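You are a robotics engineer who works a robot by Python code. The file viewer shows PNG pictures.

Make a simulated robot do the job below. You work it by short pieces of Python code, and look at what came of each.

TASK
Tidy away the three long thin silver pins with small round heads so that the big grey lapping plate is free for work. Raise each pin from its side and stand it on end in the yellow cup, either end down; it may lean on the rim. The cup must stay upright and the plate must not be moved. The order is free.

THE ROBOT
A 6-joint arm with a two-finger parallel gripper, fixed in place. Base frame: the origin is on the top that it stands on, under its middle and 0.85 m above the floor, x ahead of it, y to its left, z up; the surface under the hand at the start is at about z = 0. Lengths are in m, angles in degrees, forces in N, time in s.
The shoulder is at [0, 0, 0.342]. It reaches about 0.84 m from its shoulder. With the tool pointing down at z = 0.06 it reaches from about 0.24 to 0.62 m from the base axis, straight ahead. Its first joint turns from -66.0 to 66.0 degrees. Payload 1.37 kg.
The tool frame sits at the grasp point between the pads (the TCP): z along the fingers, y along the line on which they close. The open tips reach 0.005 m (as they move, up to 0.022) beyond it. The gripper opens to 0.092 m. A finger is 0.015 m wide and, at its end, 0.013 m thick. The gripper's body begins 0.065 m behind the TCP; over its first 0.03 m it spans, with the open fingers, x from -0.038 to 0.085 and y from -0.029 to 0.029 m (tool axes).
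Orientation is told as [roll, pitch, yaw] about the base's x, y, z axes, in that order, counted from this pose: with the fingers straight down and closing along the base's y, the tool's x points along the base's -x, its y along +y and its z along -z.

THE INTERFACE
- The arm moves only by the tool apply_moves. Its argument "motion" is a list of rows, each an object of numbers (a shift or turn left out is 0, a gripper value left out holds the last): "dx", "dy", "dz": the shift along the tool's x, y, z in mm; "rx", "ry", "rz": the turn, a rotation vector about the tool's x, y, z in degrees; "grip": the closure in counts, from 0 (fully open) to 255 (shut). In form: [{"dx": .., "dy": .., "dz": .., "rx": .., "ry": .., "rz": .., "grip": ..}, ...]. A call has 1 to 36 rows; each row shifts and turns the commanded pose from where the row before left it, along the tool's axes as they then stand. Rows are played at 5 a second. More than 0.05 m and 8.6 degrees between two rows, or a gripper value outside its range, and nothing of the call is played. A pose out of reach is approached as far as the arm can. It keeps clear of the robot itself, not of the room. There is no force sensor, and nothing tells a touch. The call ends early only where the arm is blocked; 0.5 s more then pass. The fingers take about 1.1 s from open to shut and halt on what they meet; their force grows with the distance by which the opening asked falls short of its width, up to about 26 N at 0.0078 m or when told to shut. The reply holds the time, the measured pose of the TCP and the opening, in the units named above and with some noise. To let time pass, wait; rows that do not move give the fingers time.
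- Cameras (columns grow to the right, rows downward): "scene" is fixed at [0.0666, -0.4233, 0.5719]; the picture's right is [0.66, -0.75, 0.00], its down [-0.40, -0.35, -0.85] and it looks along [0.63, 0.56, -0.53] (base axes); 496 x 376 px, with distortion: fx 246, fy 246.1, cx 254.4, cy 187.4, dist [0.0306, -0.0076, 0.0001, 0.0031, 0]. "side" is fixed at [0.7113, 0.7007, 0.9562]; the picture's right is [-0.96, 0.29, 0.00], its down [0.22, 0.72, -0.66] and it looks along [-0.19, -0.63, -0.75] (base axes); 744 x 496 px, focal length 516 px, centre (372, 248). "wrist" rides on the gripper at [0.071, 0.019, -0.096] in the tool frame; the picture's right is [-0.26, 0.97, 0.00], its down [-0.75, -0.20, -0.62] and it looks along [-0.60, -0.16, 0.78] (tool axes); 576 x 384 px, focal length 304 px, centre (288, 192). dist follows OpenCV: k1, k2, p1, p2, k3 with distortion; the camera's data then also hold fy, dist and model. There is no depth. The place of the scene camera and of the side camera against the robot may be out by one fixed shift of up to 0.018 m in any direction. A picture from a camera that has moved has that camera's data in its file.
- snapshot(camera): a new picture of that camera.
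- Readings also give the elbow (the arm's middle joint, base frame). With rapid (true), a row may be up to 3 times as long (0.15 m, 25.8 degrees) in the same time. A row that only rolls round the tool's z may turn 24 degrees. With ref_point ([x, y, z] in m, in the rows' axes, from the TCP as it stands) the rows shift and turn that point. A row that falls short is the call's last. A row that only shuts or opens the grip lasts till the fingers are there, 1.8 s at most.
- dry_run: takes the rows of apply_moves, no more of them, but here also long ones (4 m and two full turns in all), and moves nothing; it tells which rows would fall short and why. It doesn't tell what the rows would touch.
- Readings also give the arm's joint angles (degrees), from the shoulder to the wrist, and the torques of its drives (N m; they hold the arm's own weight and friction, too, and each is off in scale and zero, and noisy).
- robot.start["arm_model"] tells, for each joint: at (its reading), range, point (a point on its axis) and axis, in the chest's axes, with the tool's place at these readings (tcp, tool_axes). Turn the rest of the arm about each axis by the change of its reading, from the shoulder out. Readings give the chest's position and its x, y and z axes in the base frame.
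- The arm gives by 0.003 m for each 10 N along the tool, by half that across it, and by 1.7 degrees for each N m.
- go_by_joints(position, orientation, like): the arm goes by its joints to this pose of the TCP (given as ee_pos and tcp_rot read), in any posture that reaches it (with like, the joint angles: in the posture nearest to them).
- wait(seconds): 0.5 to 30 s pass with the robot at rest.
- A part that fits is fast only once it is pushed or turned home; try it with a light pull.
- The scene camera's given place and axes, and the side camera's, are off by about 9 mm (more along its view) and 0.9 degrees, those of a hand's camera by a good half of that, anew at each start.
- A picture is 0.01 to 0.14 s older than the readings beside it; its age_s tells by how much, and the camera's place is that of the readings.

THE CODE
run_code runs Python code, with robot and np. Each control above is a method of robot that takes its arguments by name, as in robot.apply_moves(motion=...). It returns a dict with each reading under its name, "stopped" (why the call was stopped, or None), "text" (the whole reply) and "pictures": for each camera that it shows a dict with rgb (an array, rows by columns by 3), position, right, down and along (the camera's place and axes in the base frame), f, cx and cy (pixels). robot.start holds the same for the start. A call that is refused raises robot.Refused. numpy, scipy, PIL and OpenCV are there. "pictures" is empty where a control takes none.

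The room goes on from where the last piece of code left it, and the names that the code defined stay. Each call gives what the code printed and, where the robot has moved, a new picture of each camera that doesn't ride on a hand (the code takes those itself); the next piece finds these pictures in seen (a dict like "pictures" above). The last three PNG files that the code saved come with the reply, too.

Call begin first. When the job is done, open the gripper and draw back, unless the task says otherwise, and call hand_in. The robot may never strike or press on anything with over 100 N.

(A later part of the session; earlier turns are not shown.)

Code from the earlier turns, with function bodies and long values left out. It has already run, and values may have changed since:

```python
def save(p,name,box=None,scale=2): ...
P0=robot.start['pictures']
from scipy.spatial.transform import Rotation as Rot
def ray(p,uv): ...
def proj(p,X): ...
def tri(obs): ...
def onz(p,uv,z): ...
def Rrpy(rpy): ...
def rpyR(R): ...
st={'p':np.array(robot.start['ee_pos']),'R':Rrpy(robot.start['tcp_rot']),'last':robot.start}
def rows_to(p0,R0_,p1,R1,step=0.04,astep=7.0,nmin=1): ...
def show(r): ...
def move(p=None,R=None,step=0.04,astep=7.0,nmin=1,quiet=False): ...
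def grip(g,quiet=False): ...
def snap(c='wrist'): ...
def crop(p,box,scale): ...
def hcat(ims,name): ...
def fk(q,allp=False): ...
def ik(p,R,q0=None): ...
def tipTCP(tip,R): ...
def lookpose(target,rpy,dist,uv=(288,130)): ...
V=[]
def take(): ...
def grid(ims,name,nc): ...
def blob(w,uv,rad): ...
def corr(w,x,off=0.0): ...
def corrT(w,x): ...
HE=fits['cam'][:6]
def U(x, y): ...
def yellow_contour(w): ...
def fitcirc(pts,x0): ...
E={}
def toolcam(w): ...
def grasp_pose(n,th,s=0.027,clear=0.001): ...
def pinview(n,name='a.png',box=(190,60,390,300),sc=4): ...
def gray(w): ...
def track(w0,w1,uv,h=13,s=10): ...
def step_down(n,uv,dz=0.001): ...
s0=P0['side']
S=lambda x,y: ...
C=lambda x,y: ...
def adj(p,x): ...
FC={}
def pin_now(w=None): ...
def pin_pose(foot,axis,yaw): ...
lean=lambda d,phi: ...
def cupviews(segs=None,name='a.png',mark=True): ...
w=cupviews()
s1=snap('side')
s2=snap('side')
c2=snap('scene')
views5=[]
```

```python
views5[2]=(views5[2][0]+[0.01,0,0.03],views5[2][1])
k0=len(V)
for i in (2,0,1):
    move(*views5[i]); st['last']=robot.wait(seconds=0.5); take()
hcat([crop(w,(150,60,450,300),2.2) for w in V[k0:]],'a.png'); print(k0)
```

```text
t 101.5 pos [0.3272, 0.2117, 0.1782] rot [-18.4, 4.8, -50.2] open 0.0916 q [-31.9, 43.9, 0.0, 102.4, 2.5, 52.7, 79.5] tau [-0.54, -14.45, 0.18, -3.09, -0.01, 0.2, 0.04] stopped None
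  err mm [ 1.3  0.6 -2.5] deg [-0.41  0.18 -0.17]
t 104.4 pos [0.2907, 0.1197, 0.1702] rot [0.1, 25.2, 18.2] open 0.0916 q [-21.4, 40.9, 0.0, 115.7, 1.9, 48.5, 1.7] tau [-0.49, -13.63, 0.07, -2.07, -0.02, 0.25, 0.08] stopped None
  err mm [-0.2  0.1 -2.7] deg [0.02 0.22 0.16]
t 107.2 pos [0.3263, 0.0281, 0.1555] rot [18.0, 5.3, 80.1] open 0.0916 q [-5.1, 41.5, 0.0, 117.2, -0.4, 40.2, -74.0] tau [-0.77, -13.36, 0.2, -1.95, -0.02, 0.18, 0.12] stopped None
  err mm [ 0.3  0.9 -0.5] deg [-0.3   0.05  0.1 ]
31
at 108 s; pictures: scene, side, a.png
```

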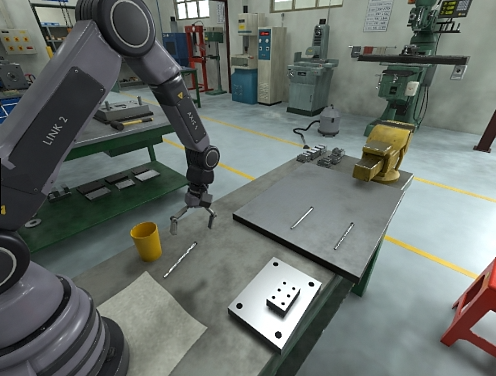

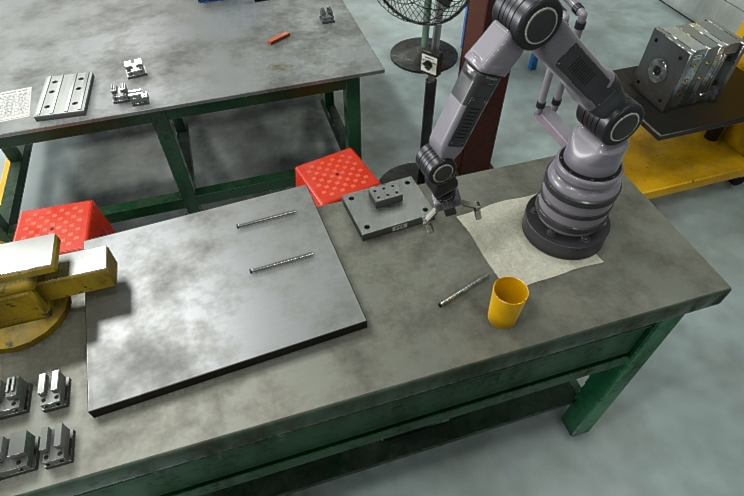

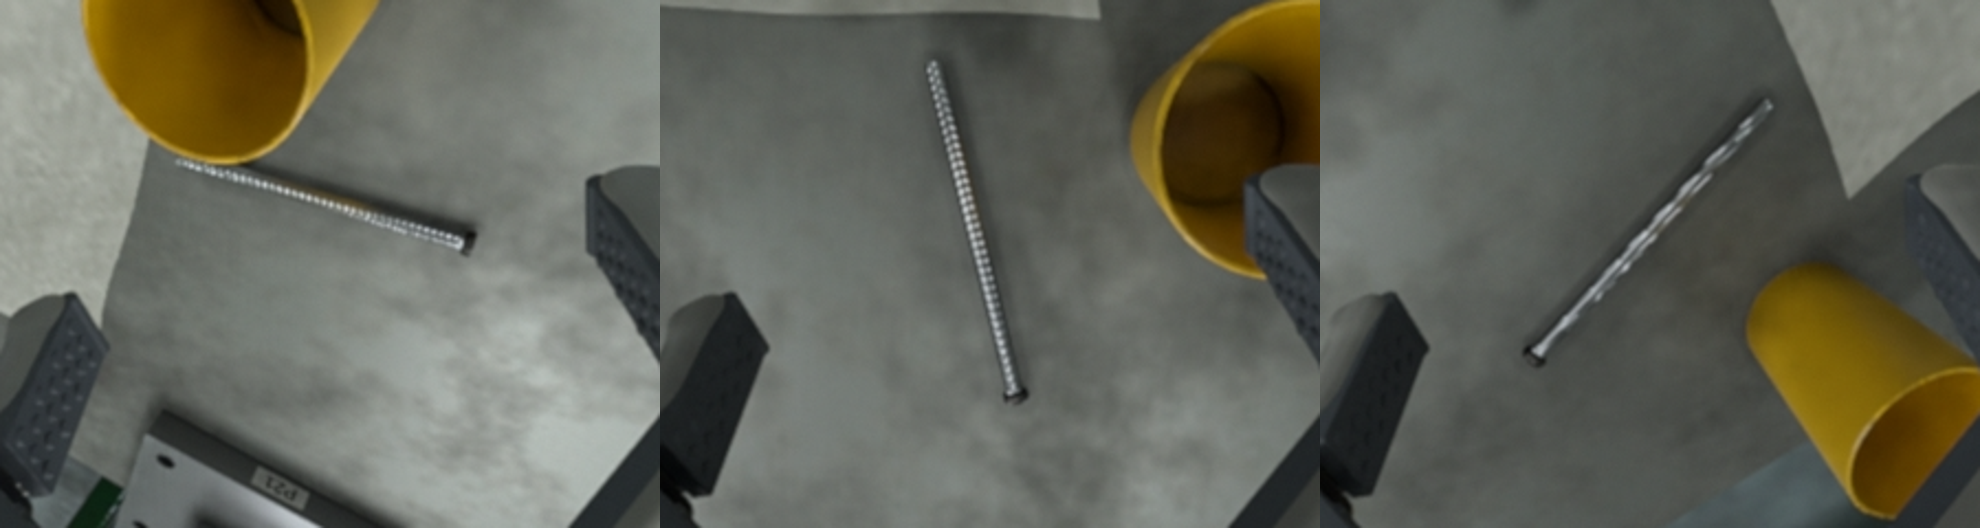

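```python
cs={k:corr(V[k],HE) for k in range(len(V))}
def Q(x,y): return 31+int(x//660),np.array([150+(x%660)/2.2-.5,60+y/2.2-.5])
for n,l in {'Ct':[(176,159),(932,60),(1769,102)],'Ch':[(468,243),(1015,396),(1534,355)]}.items():
    E[n],e=tri([(cs[Q(*a)[0]],Q(*a)[1]) for a in l]); print(n,E[n],e)
ZP=0.0
for s in (0.065,0.075,0.085):
  for th in (0,-4,-8):
    p,R=grasp_pose('C',th,s=s); 
    R2=Rrpy([0,-th,4]); p2=np.array([0.517+s,0.05,0.031])-R2@np.array([0,0,0.017])
    print(s,th,p.round(3),ik(p,R,[-20,60,0,110,0,10,0]),ik(p2,R2,[0,80,0,40,0,50,0]))
```

```text
Ct [0.2444 0.0799 0.0048] [0.0007, 0.0008, 0.0009]
Ch [0.3844 0.1261 0.0032] [0.0007, 0.0007, 0.0004]
0.065 0 [0.306 0.1   0.023] (array([-1.810e+01,  5.910e+01,  0.000e+00,  1.273e+02,  0.000e+00,
       -6.400e+00, -1.000e-01]), 0.0) (array([-4.9, 74.8,  0. , 57. , -0. , 48.2,  0.9]), 0.0)
0.065 -4 [0.307 0.101 0.022] (array([-18.1,  59.3,   0. , 124.2,  -1. ,   0.5,   0.9]), 0.0) (array([-4.9, 77.8,  0. , 49.7,  0.1, 56.6,  0.8]), 0.0)
0.065 -8 [0.309 0.101 0.022] (array([-1.820e+01,  5.990e+01,  0.000e+00,  1.209e+02, -1.000e-01,
        7.200e+00,  0.000e+00]), 0.0) (array([-4.9, 81.6,  0. , 40.6,  0.1, 65.8,  0.8]), 0.0)
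0.075 0 [0.316 0.103 0.023] (array([-1.810e+01,  5.910e+01,  0.000e+00,  1.253e+02,  0.000e+00,
       -4.400e+00, -1.000e-01]), 0.0) (array([-4.8, 76.7,  0. , 52.2, -0. , 51.1,  0.8]), 0.0)
0.075 -4 [0.317 0.104 0.022] (array([-1.810e+01,  5.940e+01,  0.000e+00,  1.221e+02, -2.000e-01,
        2.500e+00,  1.000e-01]), 0.0) (array([-4.8, 80.1,  0. , 43.9,  0.1, 60. ,  0.8]), 0.0)
0.075 -8 [0.318 0.104 0.022] (array([-1.820e+01,  6.000e+01,  0.000e+00,  1.188e+02, -1.000e-01,
        9.200e+00, -0.000e+00]), 0.0) (array([-4.8, 85. ,  0. , 32.6,  0.1, 70.4,  0.7]), 0.0)
0.085 0 [0.325 0.107 0.023] (array([-1.810e+01,  5.920e+01,  0.000e+00,  1.232e+02,  0.000e+00,
       -2.400e+00, -1.000e-01]), 0.0) (array([-4.7, 78.9,  0. , 46.8, -0. , 54.3,  0.7]), 0.0)
0.085 -4 [0.326 0.107 0.022] (array([-1.82e+01,  5.96e+01,  0.00e+00,  1.20e+02, -1.00e-01,  4.40e+00,
       -0.00e+00]), 0.0) (array([-4.7, 83. ,  0. , 36.9,  0.1, 64.1,  0.7]), 0.0)
0.085 -8 [0.328 0.107 0.022] (array([-1.820e+01,  6.030e+01,  0.000e+00,  1.166e+02, -1.000e-01,
        1.110e+01, -0.000e+00]), 0.0) (array([-4.7, 91. ,  0. , 18.5,  0.1, 78.5,  0.7]), 0.0)
at 108 s; pictures: none, as the robot has not moved
```

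```python
def grasp_pose(n,th,s=0.027,clear=0.001):
    t,h=E[n+'t'],E[n+'h']; d=h-t; d[2]=0; d/=np.linalg.norm(d); yaw=np.degrees(np.arctan2(d[1],d[0]))
    R=Rrpy([0,-th,yaw]); g=t+d*s
    p=g-R@np.array([0,0,0.018]); p[2]=ZP+clear-min((R@np.array([sx,0,0.022]))[2] for sx in(-.0075,.0075))
    return p,R
pg,Rg=grasp_pose('C',-6,s=0.075)
grip(175,quiet=True)
move(pg+[0,0,0.14],Rg)
move(pg+[0,0,0.022],Rg,step=0.015); st['last']=robot.wait(seconds=0.5)
w=pinview('C',box=(170,0,400,280),sc=3.5)
```

```text
t 111.3 pos [0.3176, 0.1052, 0.1608] rot [-0.3, 6.3, 17.9] open 0.0283 q [-18.3, 36.6, 0.0, 125.1, -0.3, 24.7, 0.5] tau [0.17, -12.18, 0.28, -2.46, 0.18, 0.12, 0.02] stopped None
  err mm [ 0.2  1.2 -2.9] deg [-0.38  0.19 -0.33]
t 113.3 pos [0.318, 0.1041, 0.0429] rot [-0.1, 6.3, 18.2] open 0.0283 q [-18.1, 56.2, 0.0, 121.6, -0.6, 8.6, 0.6] tau [-0.42, -14.17, 0.12, -1.28, 0.19, 0.13, 0.08] stopped None
  err mm [ 0.6  0.1 -2.8] deg [-0.19  0.25 -0.05]
cam tcp [0.3171 0.1036 0.043 ] [-0.03  6.42 18.11] read [0.3179 0.1043 0.0431]
t in tool [71.7  0.1 46.5]
h in tool [-75.    0.4  31.6]
at 114 s; pictures: scene, side, a.png
```

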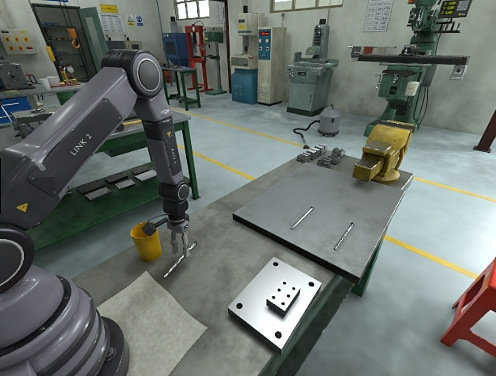

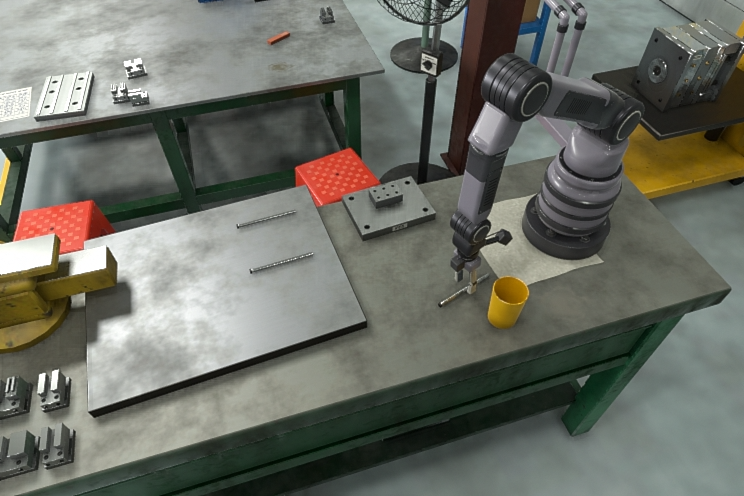

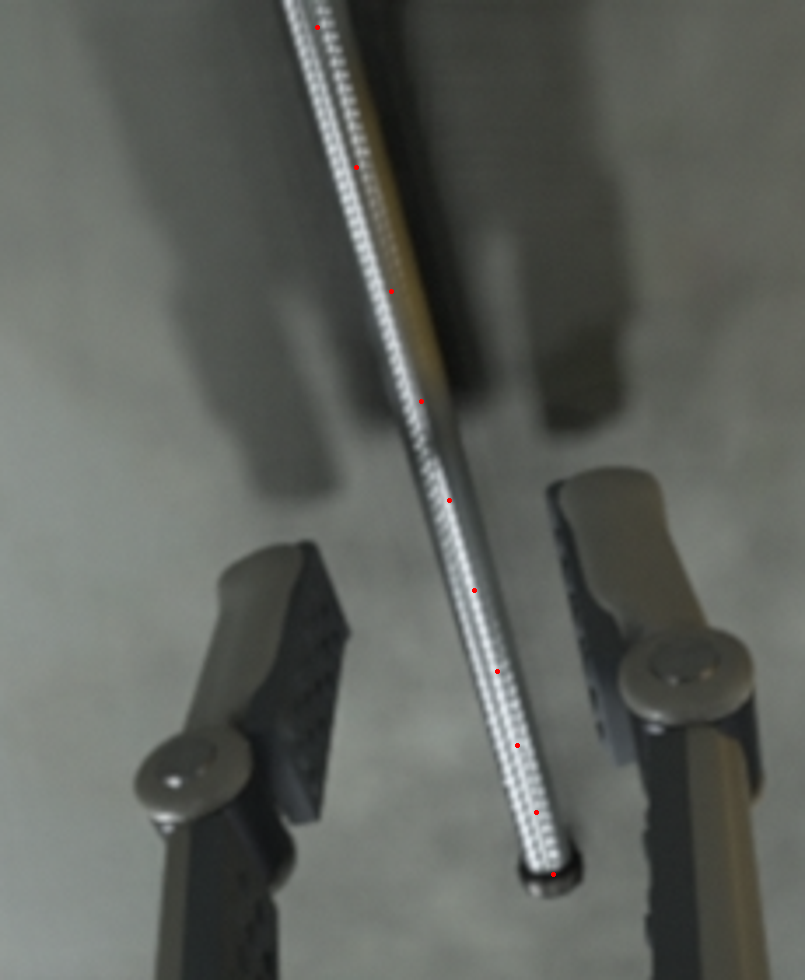

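```python
grip(195,quiet=True)
move(pg+[0,0,0.006],step=0.005); st['last']=robot.wait(seconds=0.5)
def step_down(n,uv,dz=0.001,thr=0.9,h=8):
    w0=snap('wrist'); prev=np.zeros(2); t0=np.mean([robot.wait(seconds=0.5)['joint torques'][1] for i in range(2)])
    for i in range(n):
        r1=move(st['p']-[0,0,dz],quiet=True); r=robot.wait(seconds=0.5); st['last']=r; w=snap('wrist'); p,R=toolcam(w); d=track(w0,w,uv,h=h,s=14)
        dt=(r1['joint torques'][1]+r['joint torques'][1])/2-t0
        print('cmd',round(st['p'][2],4),'read',r['ee_pos'],'cam',p.round(4),r['tcp_rot'],'dtau',round(dt,2),r['opening'],'px',d)
        if dt>thr: print('touch'); return True
    return False
uv=proj(corr(snap('wrist'),HE),E['Ch']); print(uv)
step_down(7,uv)
w=pinview('C',box=(200,100,400,340),sc=4)
```

```text
t 115.7 pos [0.318, 0.1024, 0.028] rot [-0.1, 6.3, 18.2] open 0.0217 q [-18.0, 58.7, 0.0, 120.7, -0.8, 6.9, 0.7] tau [-0.21, -14.24, 0.16, -1.21, 0.08, 0.14, 0.04] stopped None
  err mm [ 0.6 -1.6 -1.7] deg [-0.19  0.25 -0.05]
[331.65595781 266.00685185]
cmd 0.0287 read [0.3182, 0.1021, 0.0272] cam [0.3182 0.1035 0.0269] [0.0, 6.3, 18.0] dtau 0.05 0.0217 px [0.    1.375]
cmd 0.0277 read [0.3166, 0.1035, 0.0251] cam [0.3184 0.1035 0.0255] [-0.1, 6.4, 18.1] dtau 0.16 0.0217 px [0.25 3.5 ]
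cmd 0.0267 read [0.3176, 0.1039, 0.0249] cam [0.3198 0.1033 0.0247] [0.0, 6.2, 18.1] dtau -0.04 0.0217 px [0.625 5.25 ]
cmd 0.0257 read [0.3175, 0.1037, 0.0242] cam [0.3189 0.1029 0.0238] [-0.1, 6.3, 18.2] dtau -0.14 0.0217 px [0.75  6.625]
cmd 0.0247 read [0.3188, 0.1023, 0.0227] cam [0.3196 0.103  0.0219] [-0.1, 6.3, 18.0] dtau -0.44 0.0217 px [0.875 7.875]
cmd 0.0237 read [0.3176, 0.1029, 0.0224] cam [0.3178 0.1028 0.0214] [-0.1, 6.3, 18.0] dtau 1.32 0.0217 px [-0.25   8.125]
touch
cam tcp [0.3178 0.1028 0.0214] [-0.09  6.28 18.07] read [0.3176 0.1029 0.0224]
t in tool [74.6  1.1 24.9]
h in tool [-72.1   1.5  10.3]
at 123 s; pictures: scene, side, a.png
```

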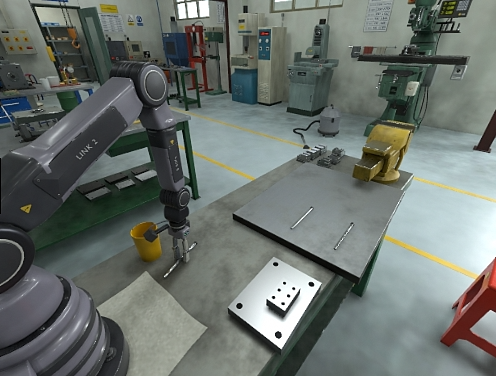

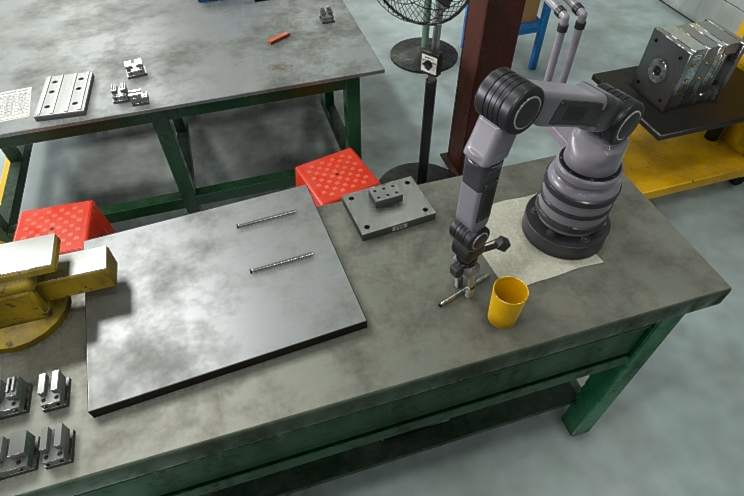

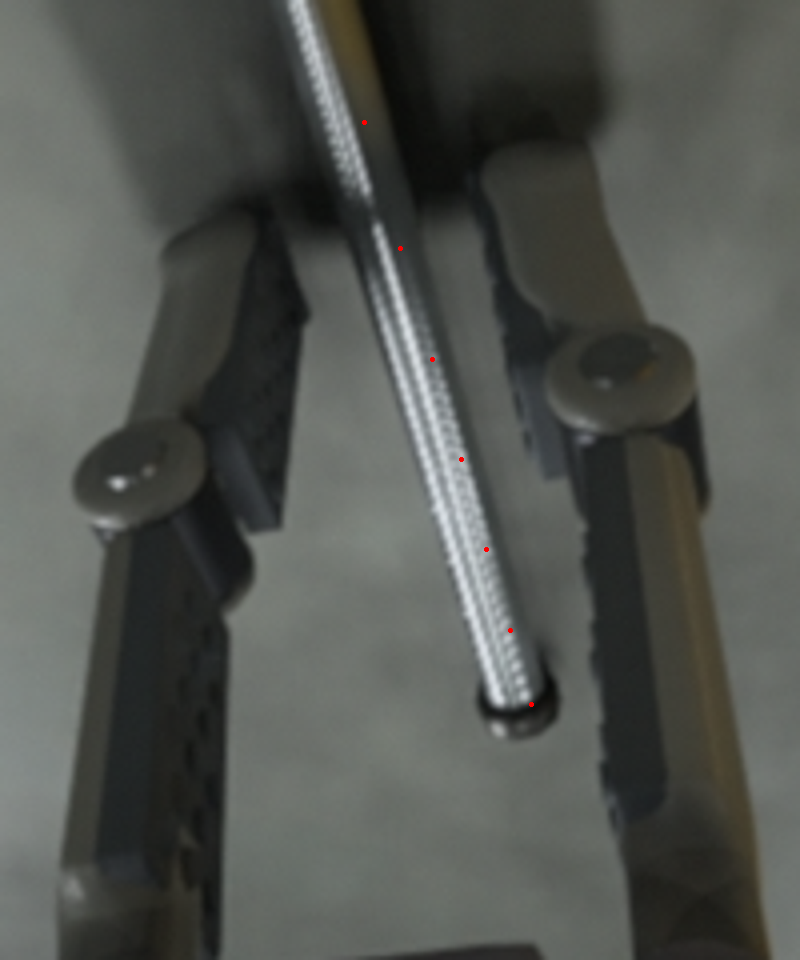

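```python
move(st['p']+[0,0,0.0011])
grip(222); r=grip(255); st['last']=robot.wait(seconds=0.5); show(st['last'])
wa=take()
move(st['p']+[0,0,0.015],step=0.004); st['last']=robot.wait(seconds=0.5)
wb=take()
for i in range(5):
    r=robot.wait(seconds=3); st['last']=r; w=snap(); print(r['opening'],track(wb,w,(329,277),h=12,s=8),track(wa,w,(329,277),h=12,s=8),r['joint torques'])
hcat([crop(x,(220,60,370,310),4) for x in (wa,wb,w)],'a.png')
```

```text
t 123.5 pos [0.3168, 0.104, 0.0211] rot [-0.1, 6.3, 18.0] open 0.0217 q [-18.1, 59.6, 0.0, 120.5, -0.9, 6.2, 0.9] tau [-0.15, -13.82, 0.19, -0.64, 0.18, 0.03, 0.0] stopped None
  err mm [-0.6  0.  -3.7] deg [-0.19  0.25 -0.25]
t 124.3 pos [0.3168, 0.1039, 0.0212] rot [-0.1, 6.3, 18.0] open 0.0115 q [-18.1, 59.6, 0.0, 120.5, -0.7, 6.2, 0.6] tau [-0.44, -14.23, 0.07, -0.61, 0.06, 0.05, 0.01] stopped None
t 125.3 pos [0.3168, 0.1039, 0.0212] rot [-0.1, 6.3, 18.0] open 0.0113 q [-18.1, 59.6, 0.0, 120.5, -0.7, 6.2, 0.7] tau [-0.46, -14.69, 0.13, -0.43, 0.08, 0.04, 0.03] stopped None
t 125.8 pos [0.3168, 0.1039, 0.0212] rot [-0.1, 6.3, 18.0] open 0.0113 q [-18.1, 59.6, 0.0, 120.5, -0.7, 6.2, 0.7] tau [-0.06, -14.6, 0.08, -0.55, 0.06, 0.07, 0.02] stopped None
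t 127.0 pos [0.3164, 0.1025, 0.0374] rot [-0.1, 6.3, 18.0] open 0.0113 q [-18.1, 57.2, 0.0, 121.6, -0.5, 7.6, 0.5] tau [-0.09, -15.07, 0.15, -0.48, 0.12, 0.13, 0.05] stopped None
  err mm [-1.  -1.5 -2.4] deg [-0.19  0.25 -0.25]
0.0113 [-0.125  0.   ] [-0.125  0.125] [-0.29, -14.83, 0.0, -1.03, 0.09, 0.08, 0.04]
0.0113 [-0.125  0.   ] [-0.125  0.125] [-0.23, -14.62, 0.22, -0.98, 0.02, 0.06, 0.04]
0.0113 [-0.125  0.125] [-0.25  0.25] [-0.21, -14.76, 0.02, -0.79, 0.06, 0.08, 0.05]
0.0113 [-0.25   0.125] [-0.375  0.25 ] [-0.18, -14.65, 0.25, -0.78, 0.09, 0.08, 0.03]
0.0113 [-0.25   0.125] [-0.375  0.25 ] [-0.27, -14.49, 0.12, -0.98, 0.08, 0.05, 0.07]
at 142 s; pictures: scene, side, a.png
```

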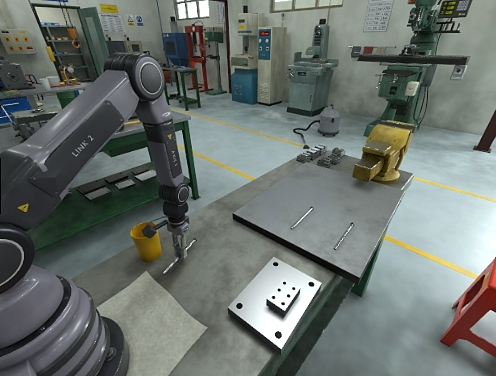

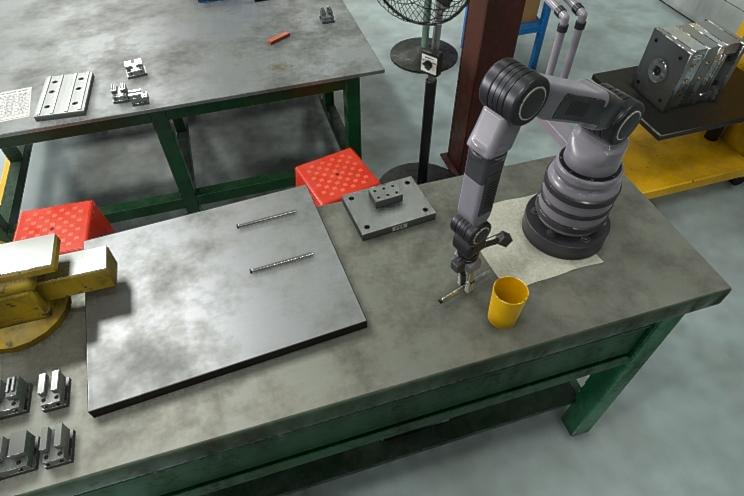

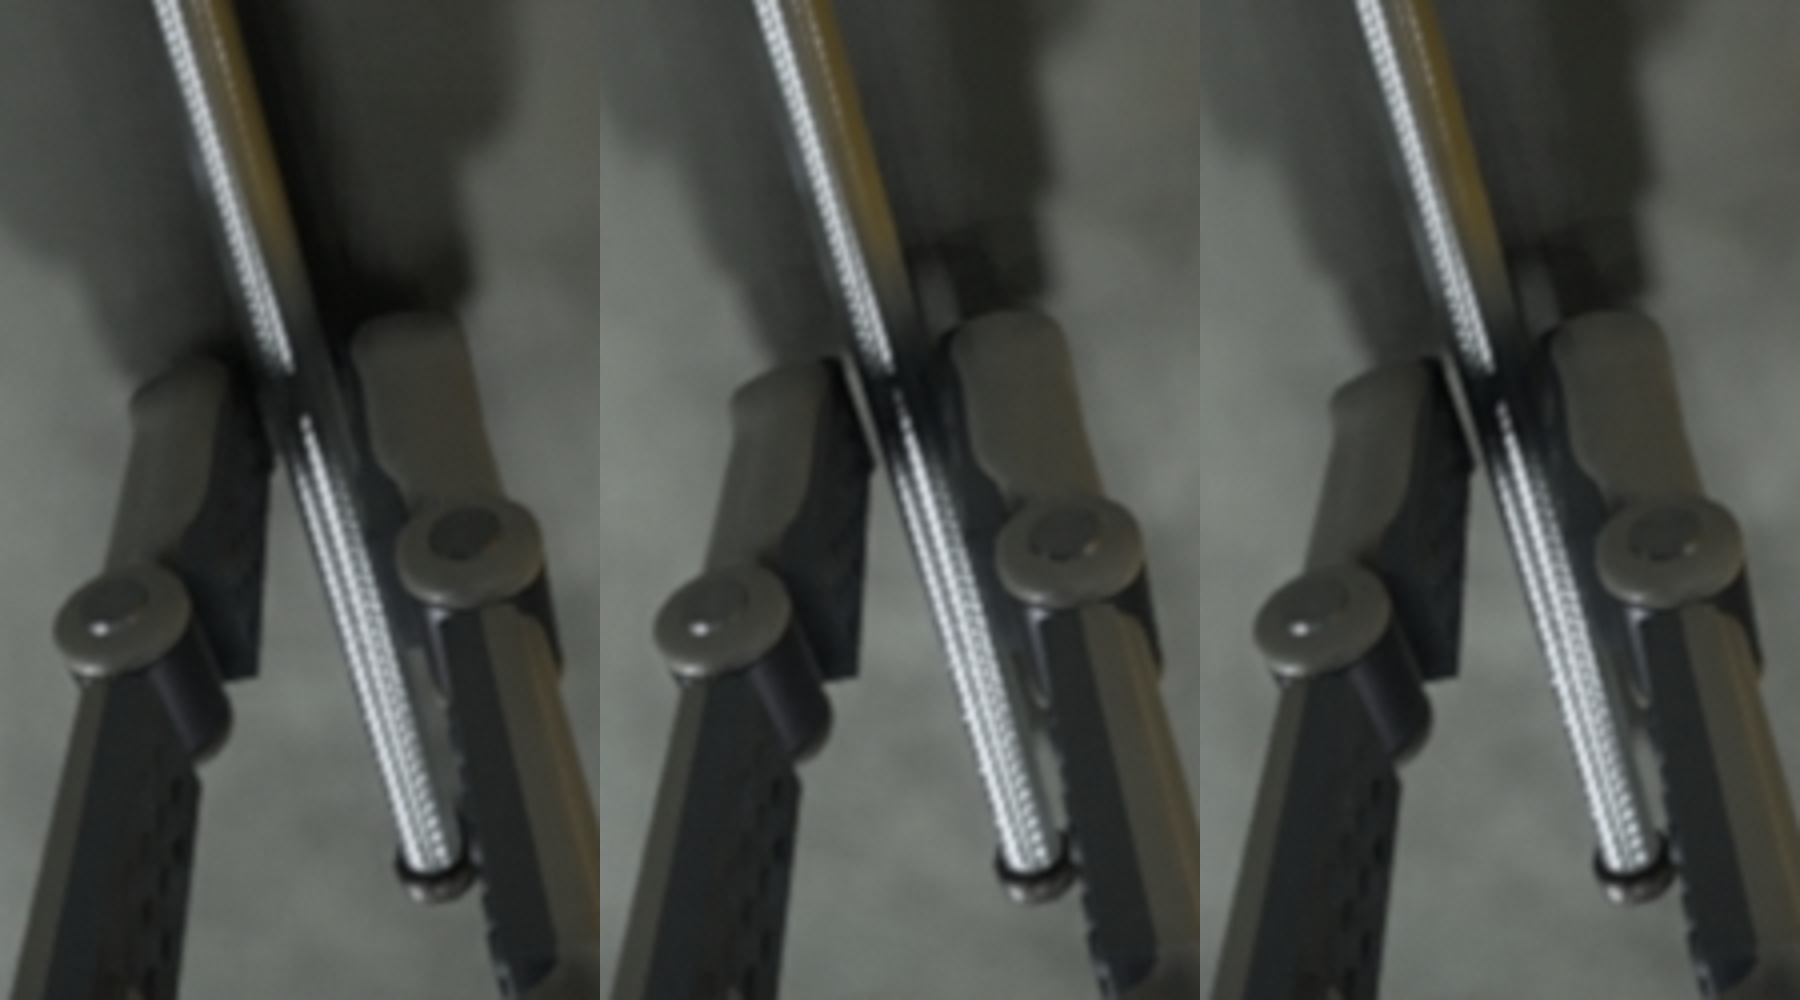

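```python
def carry(p,R,ref,uv,n=4,step=0.012,astep=3,h=10):
    p0,Ra=st['p'].copy(),st['R'].copy(); rv=Rot.from_matrix(Ra.T@R).as_rotvec()
    for i in range(1,n+1):
        r=move(p0+(np.array(p)-p0)*i/n,Ra@Rot.from_rotvec(rv*i/n).as_matrix(),step=step,astep=astep,quiet=True)
        w=snap(); ds=[track(ref,w,u,h=h,s=8) for u in uv]
        print(r['ee_pos'],r['tcp_rot'],r['opening'],*ds)
        if r['opening']<0.009 or np.abs(ds[0]).max()>4: raise RuntimeError('grip changed')
carry(st['p']+[0,0,0.03],st['R'],wb,[(329,277)],n=1)
Rp=Rrpy([0,6,4.2]); pp=np.array([0.592,0.05,0.068])
carry(pp,Rp,wb,[(329,277)],n=4)
st['last']=robot.wait(seconds=0.5); show(st['last'])
w=take(); crop(w,(100,0,480,384),2.5).save('a.png'); crop(snap('side'),(260,250,420,350),6).save('b.png')
```

```text
[0.3173, 0.1029, 0.0687] [0.0, 6.3, 18.1] 0.0113 [-0.375  0.   ]
[0.3851, 0.0882, 0.067] [-0.3, 6.3, 14.8] 0.0113 [-0.375  0.   ]
[0.4528, 0.0783, 0.065] [-0.1, 6.3, 11.3] 0.0113 [-0.375 -0.125]
[0.5232, 0.0622, 0.0674] [-0.4, 6.4, 7.8] 0.0113 [-0.375  0.   ]
[0.5915, 0.0496, 0.0651] [-0.6, 6.0, 4.1] 0.0113 [-0.375  0.   ]
t 150.3 pos [0.5917, 0.0496, 0.065] rot [-0.6, 6.0, 4.1] open 0.0113 q [-4.9, 79.5, 0.0, 41.9, -0.5, 64.7, 1.0] tau [-0.27, -20.84, 0.19, -4.29, 0.05, 0.08, 0.04] stopped None
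at 150 s; pictures: scene, side, a.png, b.png
```

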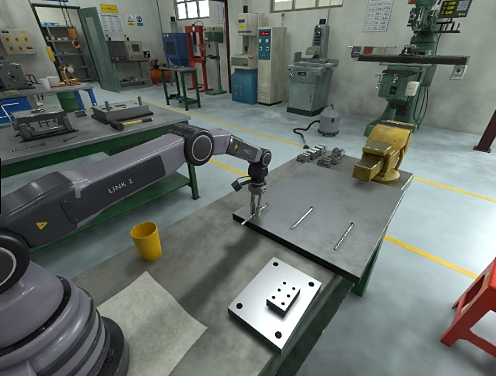

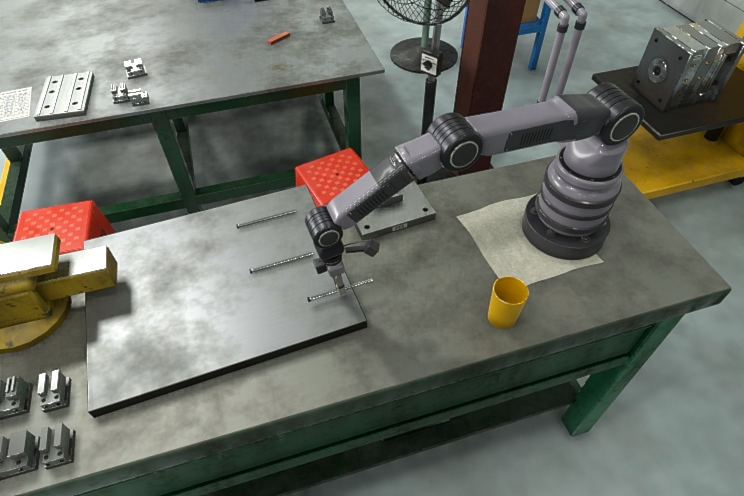

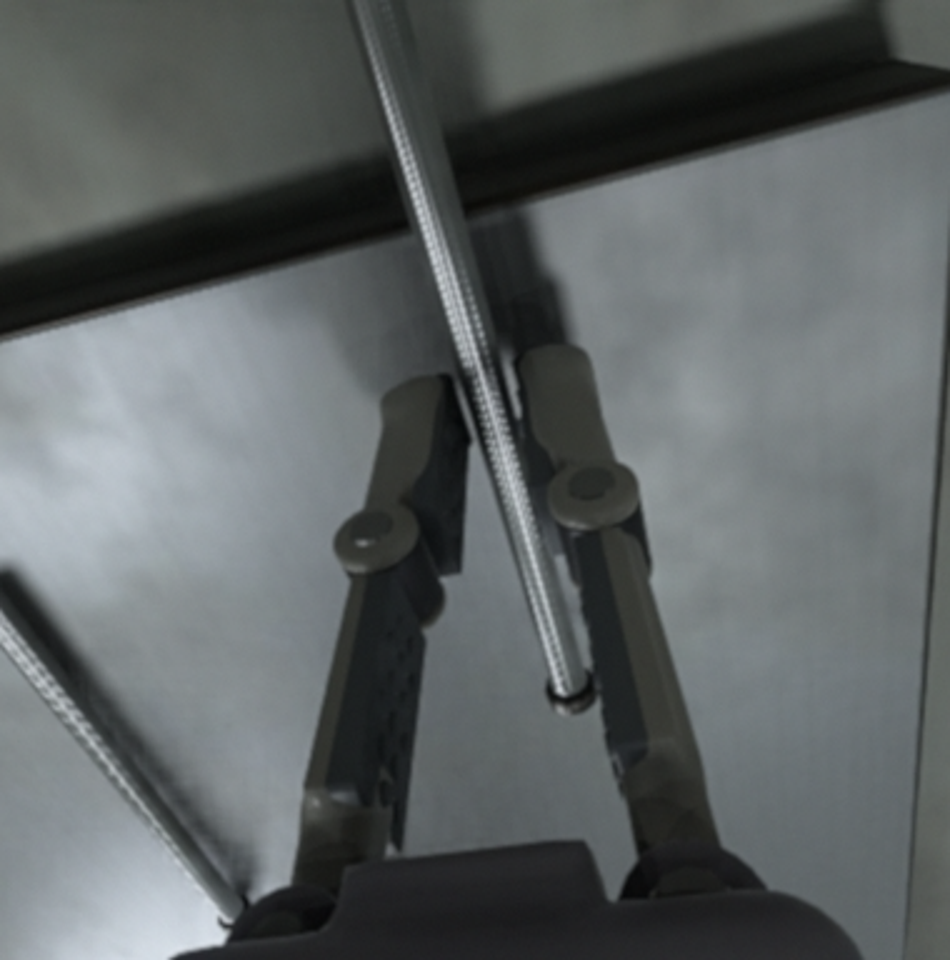

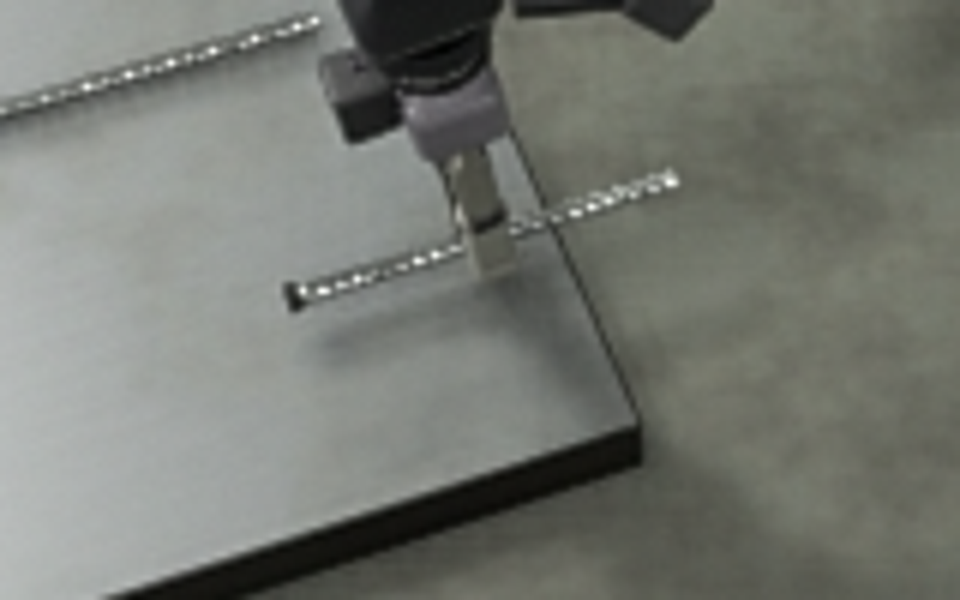

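```python
def touch_down(n,dz=0.001,thr=0.9,d=(0,0,-1)):
    t0=np.mean([robot.wait(seconds=0.5)['joint torques'] for i in range(3)],0)
    for i in range(n):
        r1=move(st['p']+np.array(d)*dz,quiet=True); r=robot.wait(seconds=0.5); st['last']=r; p,R=toolcam(snap())
        dt=(np.array(r1['joint torques'])+r['joint torques'])/2-t0
        print('cmd',st['p'].round(4),'read',r['ee_pos'],'cam',p.round(4),r['tcp_rot'],'dtau',dt[[0,1,3,5]].round(2),r['opening'])
        if dt[1]>thr: print('touch'); return True
    return False
move([0.592,0.05,0.057],step=0.004)
touch_down(8)
w=take(); print(track(wb,w,(329,277),h=10,s=8)); crop(w,(100,0,480,384),2.5).save('a.png')
```

```text
t 151.1 pos [0.5909, 0.0485, 0.0532] rot [-0.5, 6.1, 4.1] open 0.0113 q [-4.9, 80.9, 0.0, 40.9, -0.6, 64.4, 1.0] tau [-0.21, -21.32, 0.09, -4.58, 0.05, 0.01, 0.08] stopped None
  err mm [-1.1 -1.5 -3.8] deg [-0.5   0.06 -0.05]
cmd [0.592 0.05  0.056] read [0.5922, 0.0499, 0.0527] cam [0.5923 0.0507 0.0549] [-0.5, 6.1, 4.1] dtau [-0.04  0.23 -0.03  0.02] 0.0113
cmd [0.592 0.05  0.055] read [0.5927, 0.0492, 0.0516] cam [0.5931 0.0509 0.0516] [-0.5, 6.1, 4.1] dtau [-0.02  0.17 -0.06 -0.02] 0.0113
cmd [0.592 0.05  0.054] read [0.593, 0.0507, 0.0504] cam [0.5911 0.0503 0.0497] [-0.5, 6.1, 4.1] dtau [-0.02  0.23 -0.06 -0.02] 0.0113
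cmd [0.592 0.05  0.053] read [0.5931, 0.0507, 0.0502] cam [0.5911 0.0503 0.0495] [-0.6, 6.2, 4.2] dtau [-0.08  2.07  0.24 -0.09] 0.0113
touch
[-0.375  0.   ]
at 156 s; pictures: scene, side, a.png
```

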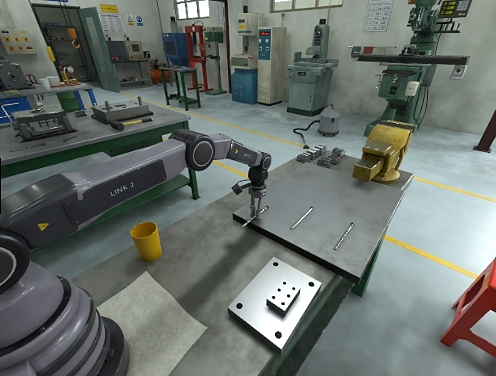

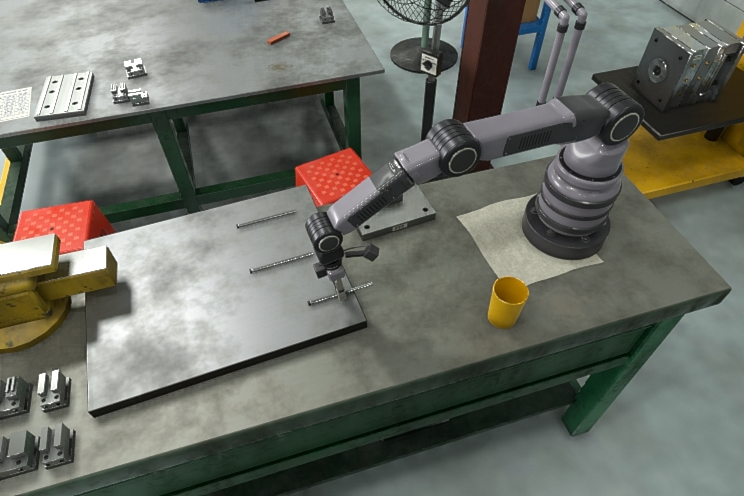

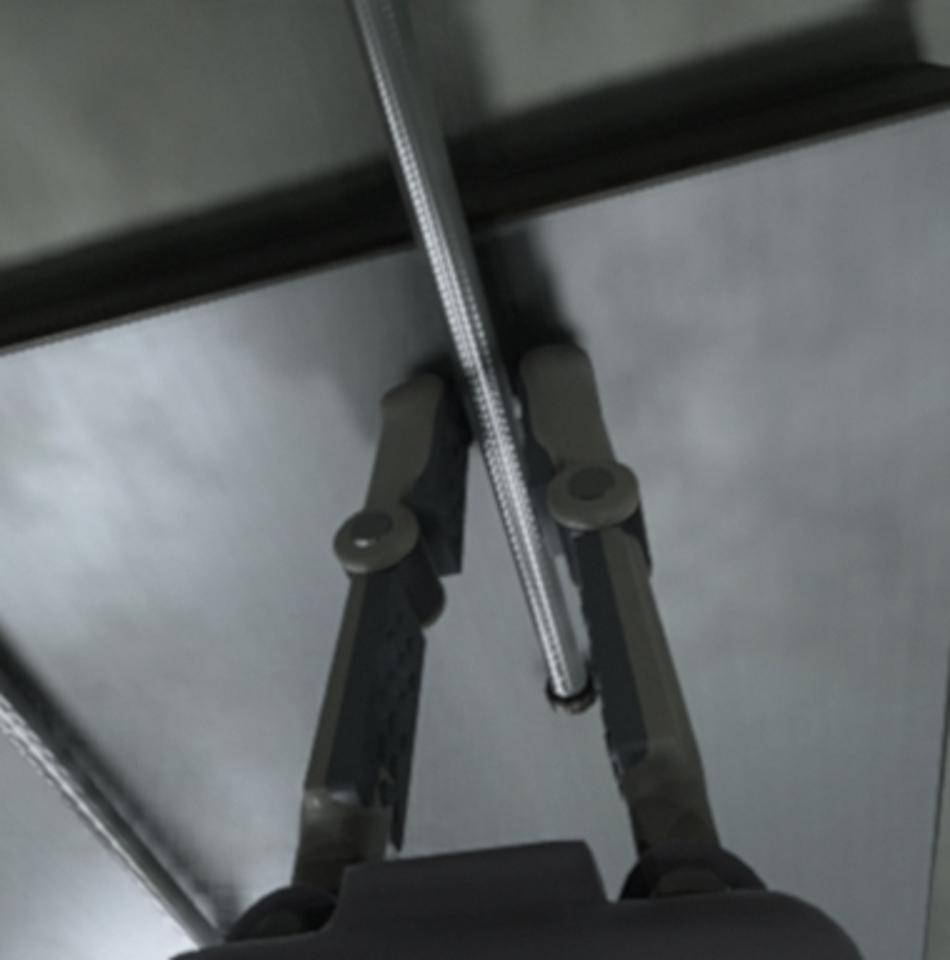

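```python
move(st['p']+[0,0,0.001],quiet=True)
grip(222,quiet=True); grip(190,quiet=True); st['last']=robot.wait(seconds=1.0)
move(st['p']+[0,0,0.04],step=0.01,quiet=True)
d=np.array([np.cos(np.radians(4.2)),np.sin(np.radians(4.2)),0]); mid=np.array([0.590,0.050,0.0328])
E['Ct']=mid-d*0.075; E['Ch']=mid+d*0.072
def deep_pose(n,th,s=0.022,zt=0.010):
    t,h=E[n+'t'],E[n+'h']; d=h-t; d[2]=0; d/=np.linalg.norm(d); yaw=np.degrees(np.arctan2(d[1],d[0]))
    R=Rrpy([0,-th,yaw]); g=t+d*s
    return g-R@np.array([0,0,zt]),R
pg,Rg=deep_pose('C',15); print(pg,ik(pg,Rg))
grip(175,quiet=True)
move(pg+[0,0,0.05],Rg,step=0.02,astep=5,quiet=True)
move(pg+[0,0,0.035],Rg,step=0.01); st['last']=robot.wait(seconds=0.5)
w=pinview('C',box=(170,20,420,320),sc=3.3)
s1=snap('side');c1=snap('scene')
hcat([crop(s1,(290,260,400,340),6),crop(c1,(215,180,295,250),6)],'b.png')
```

```text
[0.53456109 0.04592882 0.04245926] (array([-5. , 64.3,  0. , 89.9, -1.1, 10.8,  1.8]), 0.0)
t 163.7 pos [0.5345, 0.0451, 0.0747] rot [-0.5, -14.6, 4.4] open 0.0291 q [-5.0, 59.9, 0.0, 91.4, -2.9, 14.1, 3.6] tau [-0.1, -17.73, 0.37, -3.13, 0.07, -0.14, 0.03] stopped None
  err mm [-0.1 -0.8 -2.8] deg [-0.51  0.36  0.07]
cam tcp [0.5349 0.0452 0.0743] [ -0.51 -14.63   4.27] read [0.5344 0.0451 0.0745]
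t in tool [29.6  1.1 35.2]
h in tool [-112.7    1.3   72.3]
at 164 s; pictures: scene, side, a.png, b.png
```

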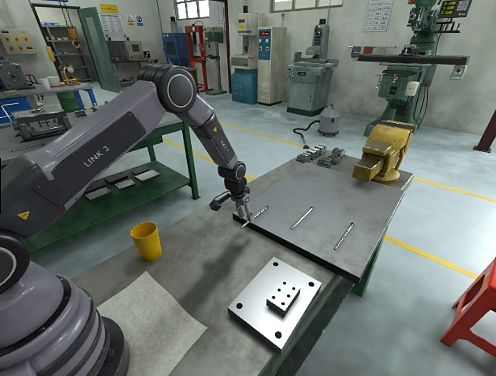

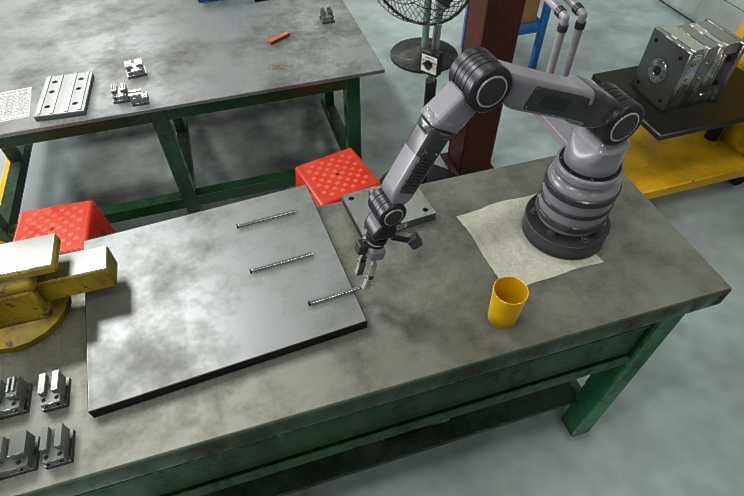

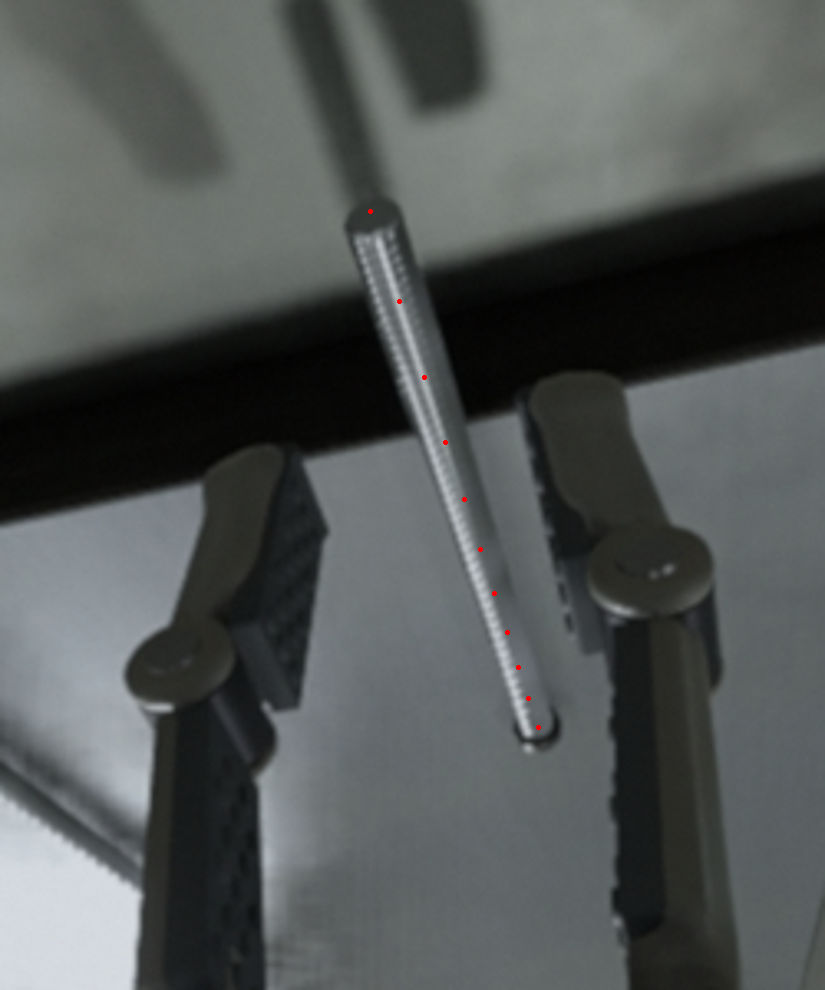

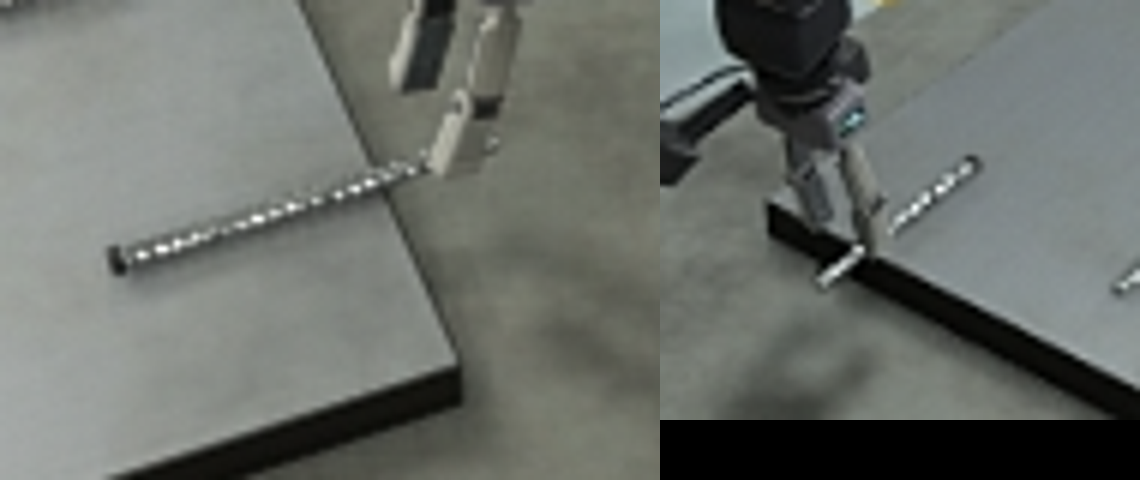

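```python
c=corr(w,HE); print('edge',[onz(c,(170+x/3.3-.5,20+y/3.3-.5),0.0273) for x,y in [(0,524),(370,440),(825,342)]])
move(pg+[0,0.0012,0.012],step=0.008,quiet=True)
move(pg+[0,0.0012,0.0028],step=0.003); st['last']=robot.wait(seconds=0.5); show(st['last'])
w=pinview('C',box=(190,50,400,320),sc=3.5)
s1=snap('side');c1=snap('scene')
hcat([crop(s1,(290,260,400,340),6),crop(c1,(215,180,295,250),6)],'b.png')
```

```text
edge [array([ 0.566 , -0.0338,  0.0273]), array([0.5611, 0.0351, 0.0273]), array([0.5571, 0.1083, 0.0273])]
t 166.3 pos [0.5339, 0.0461, 0.0417] rot [-0.2, -14.9, 4.4] open 0.0291 q [-5.1, 64.3, 0.0, 89.9, -2.4, 10.9, 3.2] tau [0.1, -17.65, 0.04, -3.08, 0.12, -0.19, -0.01] stopped None
  err mm [-0.7 -1.  -3.6] deg [-0.2   0.09  0.15]
t 166.8 pos [0.534, 0.046, 0.0419] rot [-0.2, -14.9, 4.4] open 0.0291 q [-5.1, 64.3, 0.0, 89.9, -2.4, 10.9, 3.2] tau [-0.31, -18.02, 0.2, -2.95, 0.05, -0.09, 0.04] stopped None
cam tcp [0.5331 0.0472 0.0418] [ -0.27 -14.91   4.13] read [0.534  0.046  0.0419]
t in tool [19.7 -1.4  4.1]
h in tool [-122.3   -1.    41.9]
at 167 s; pictures: scene, side, a.png, b.png
```

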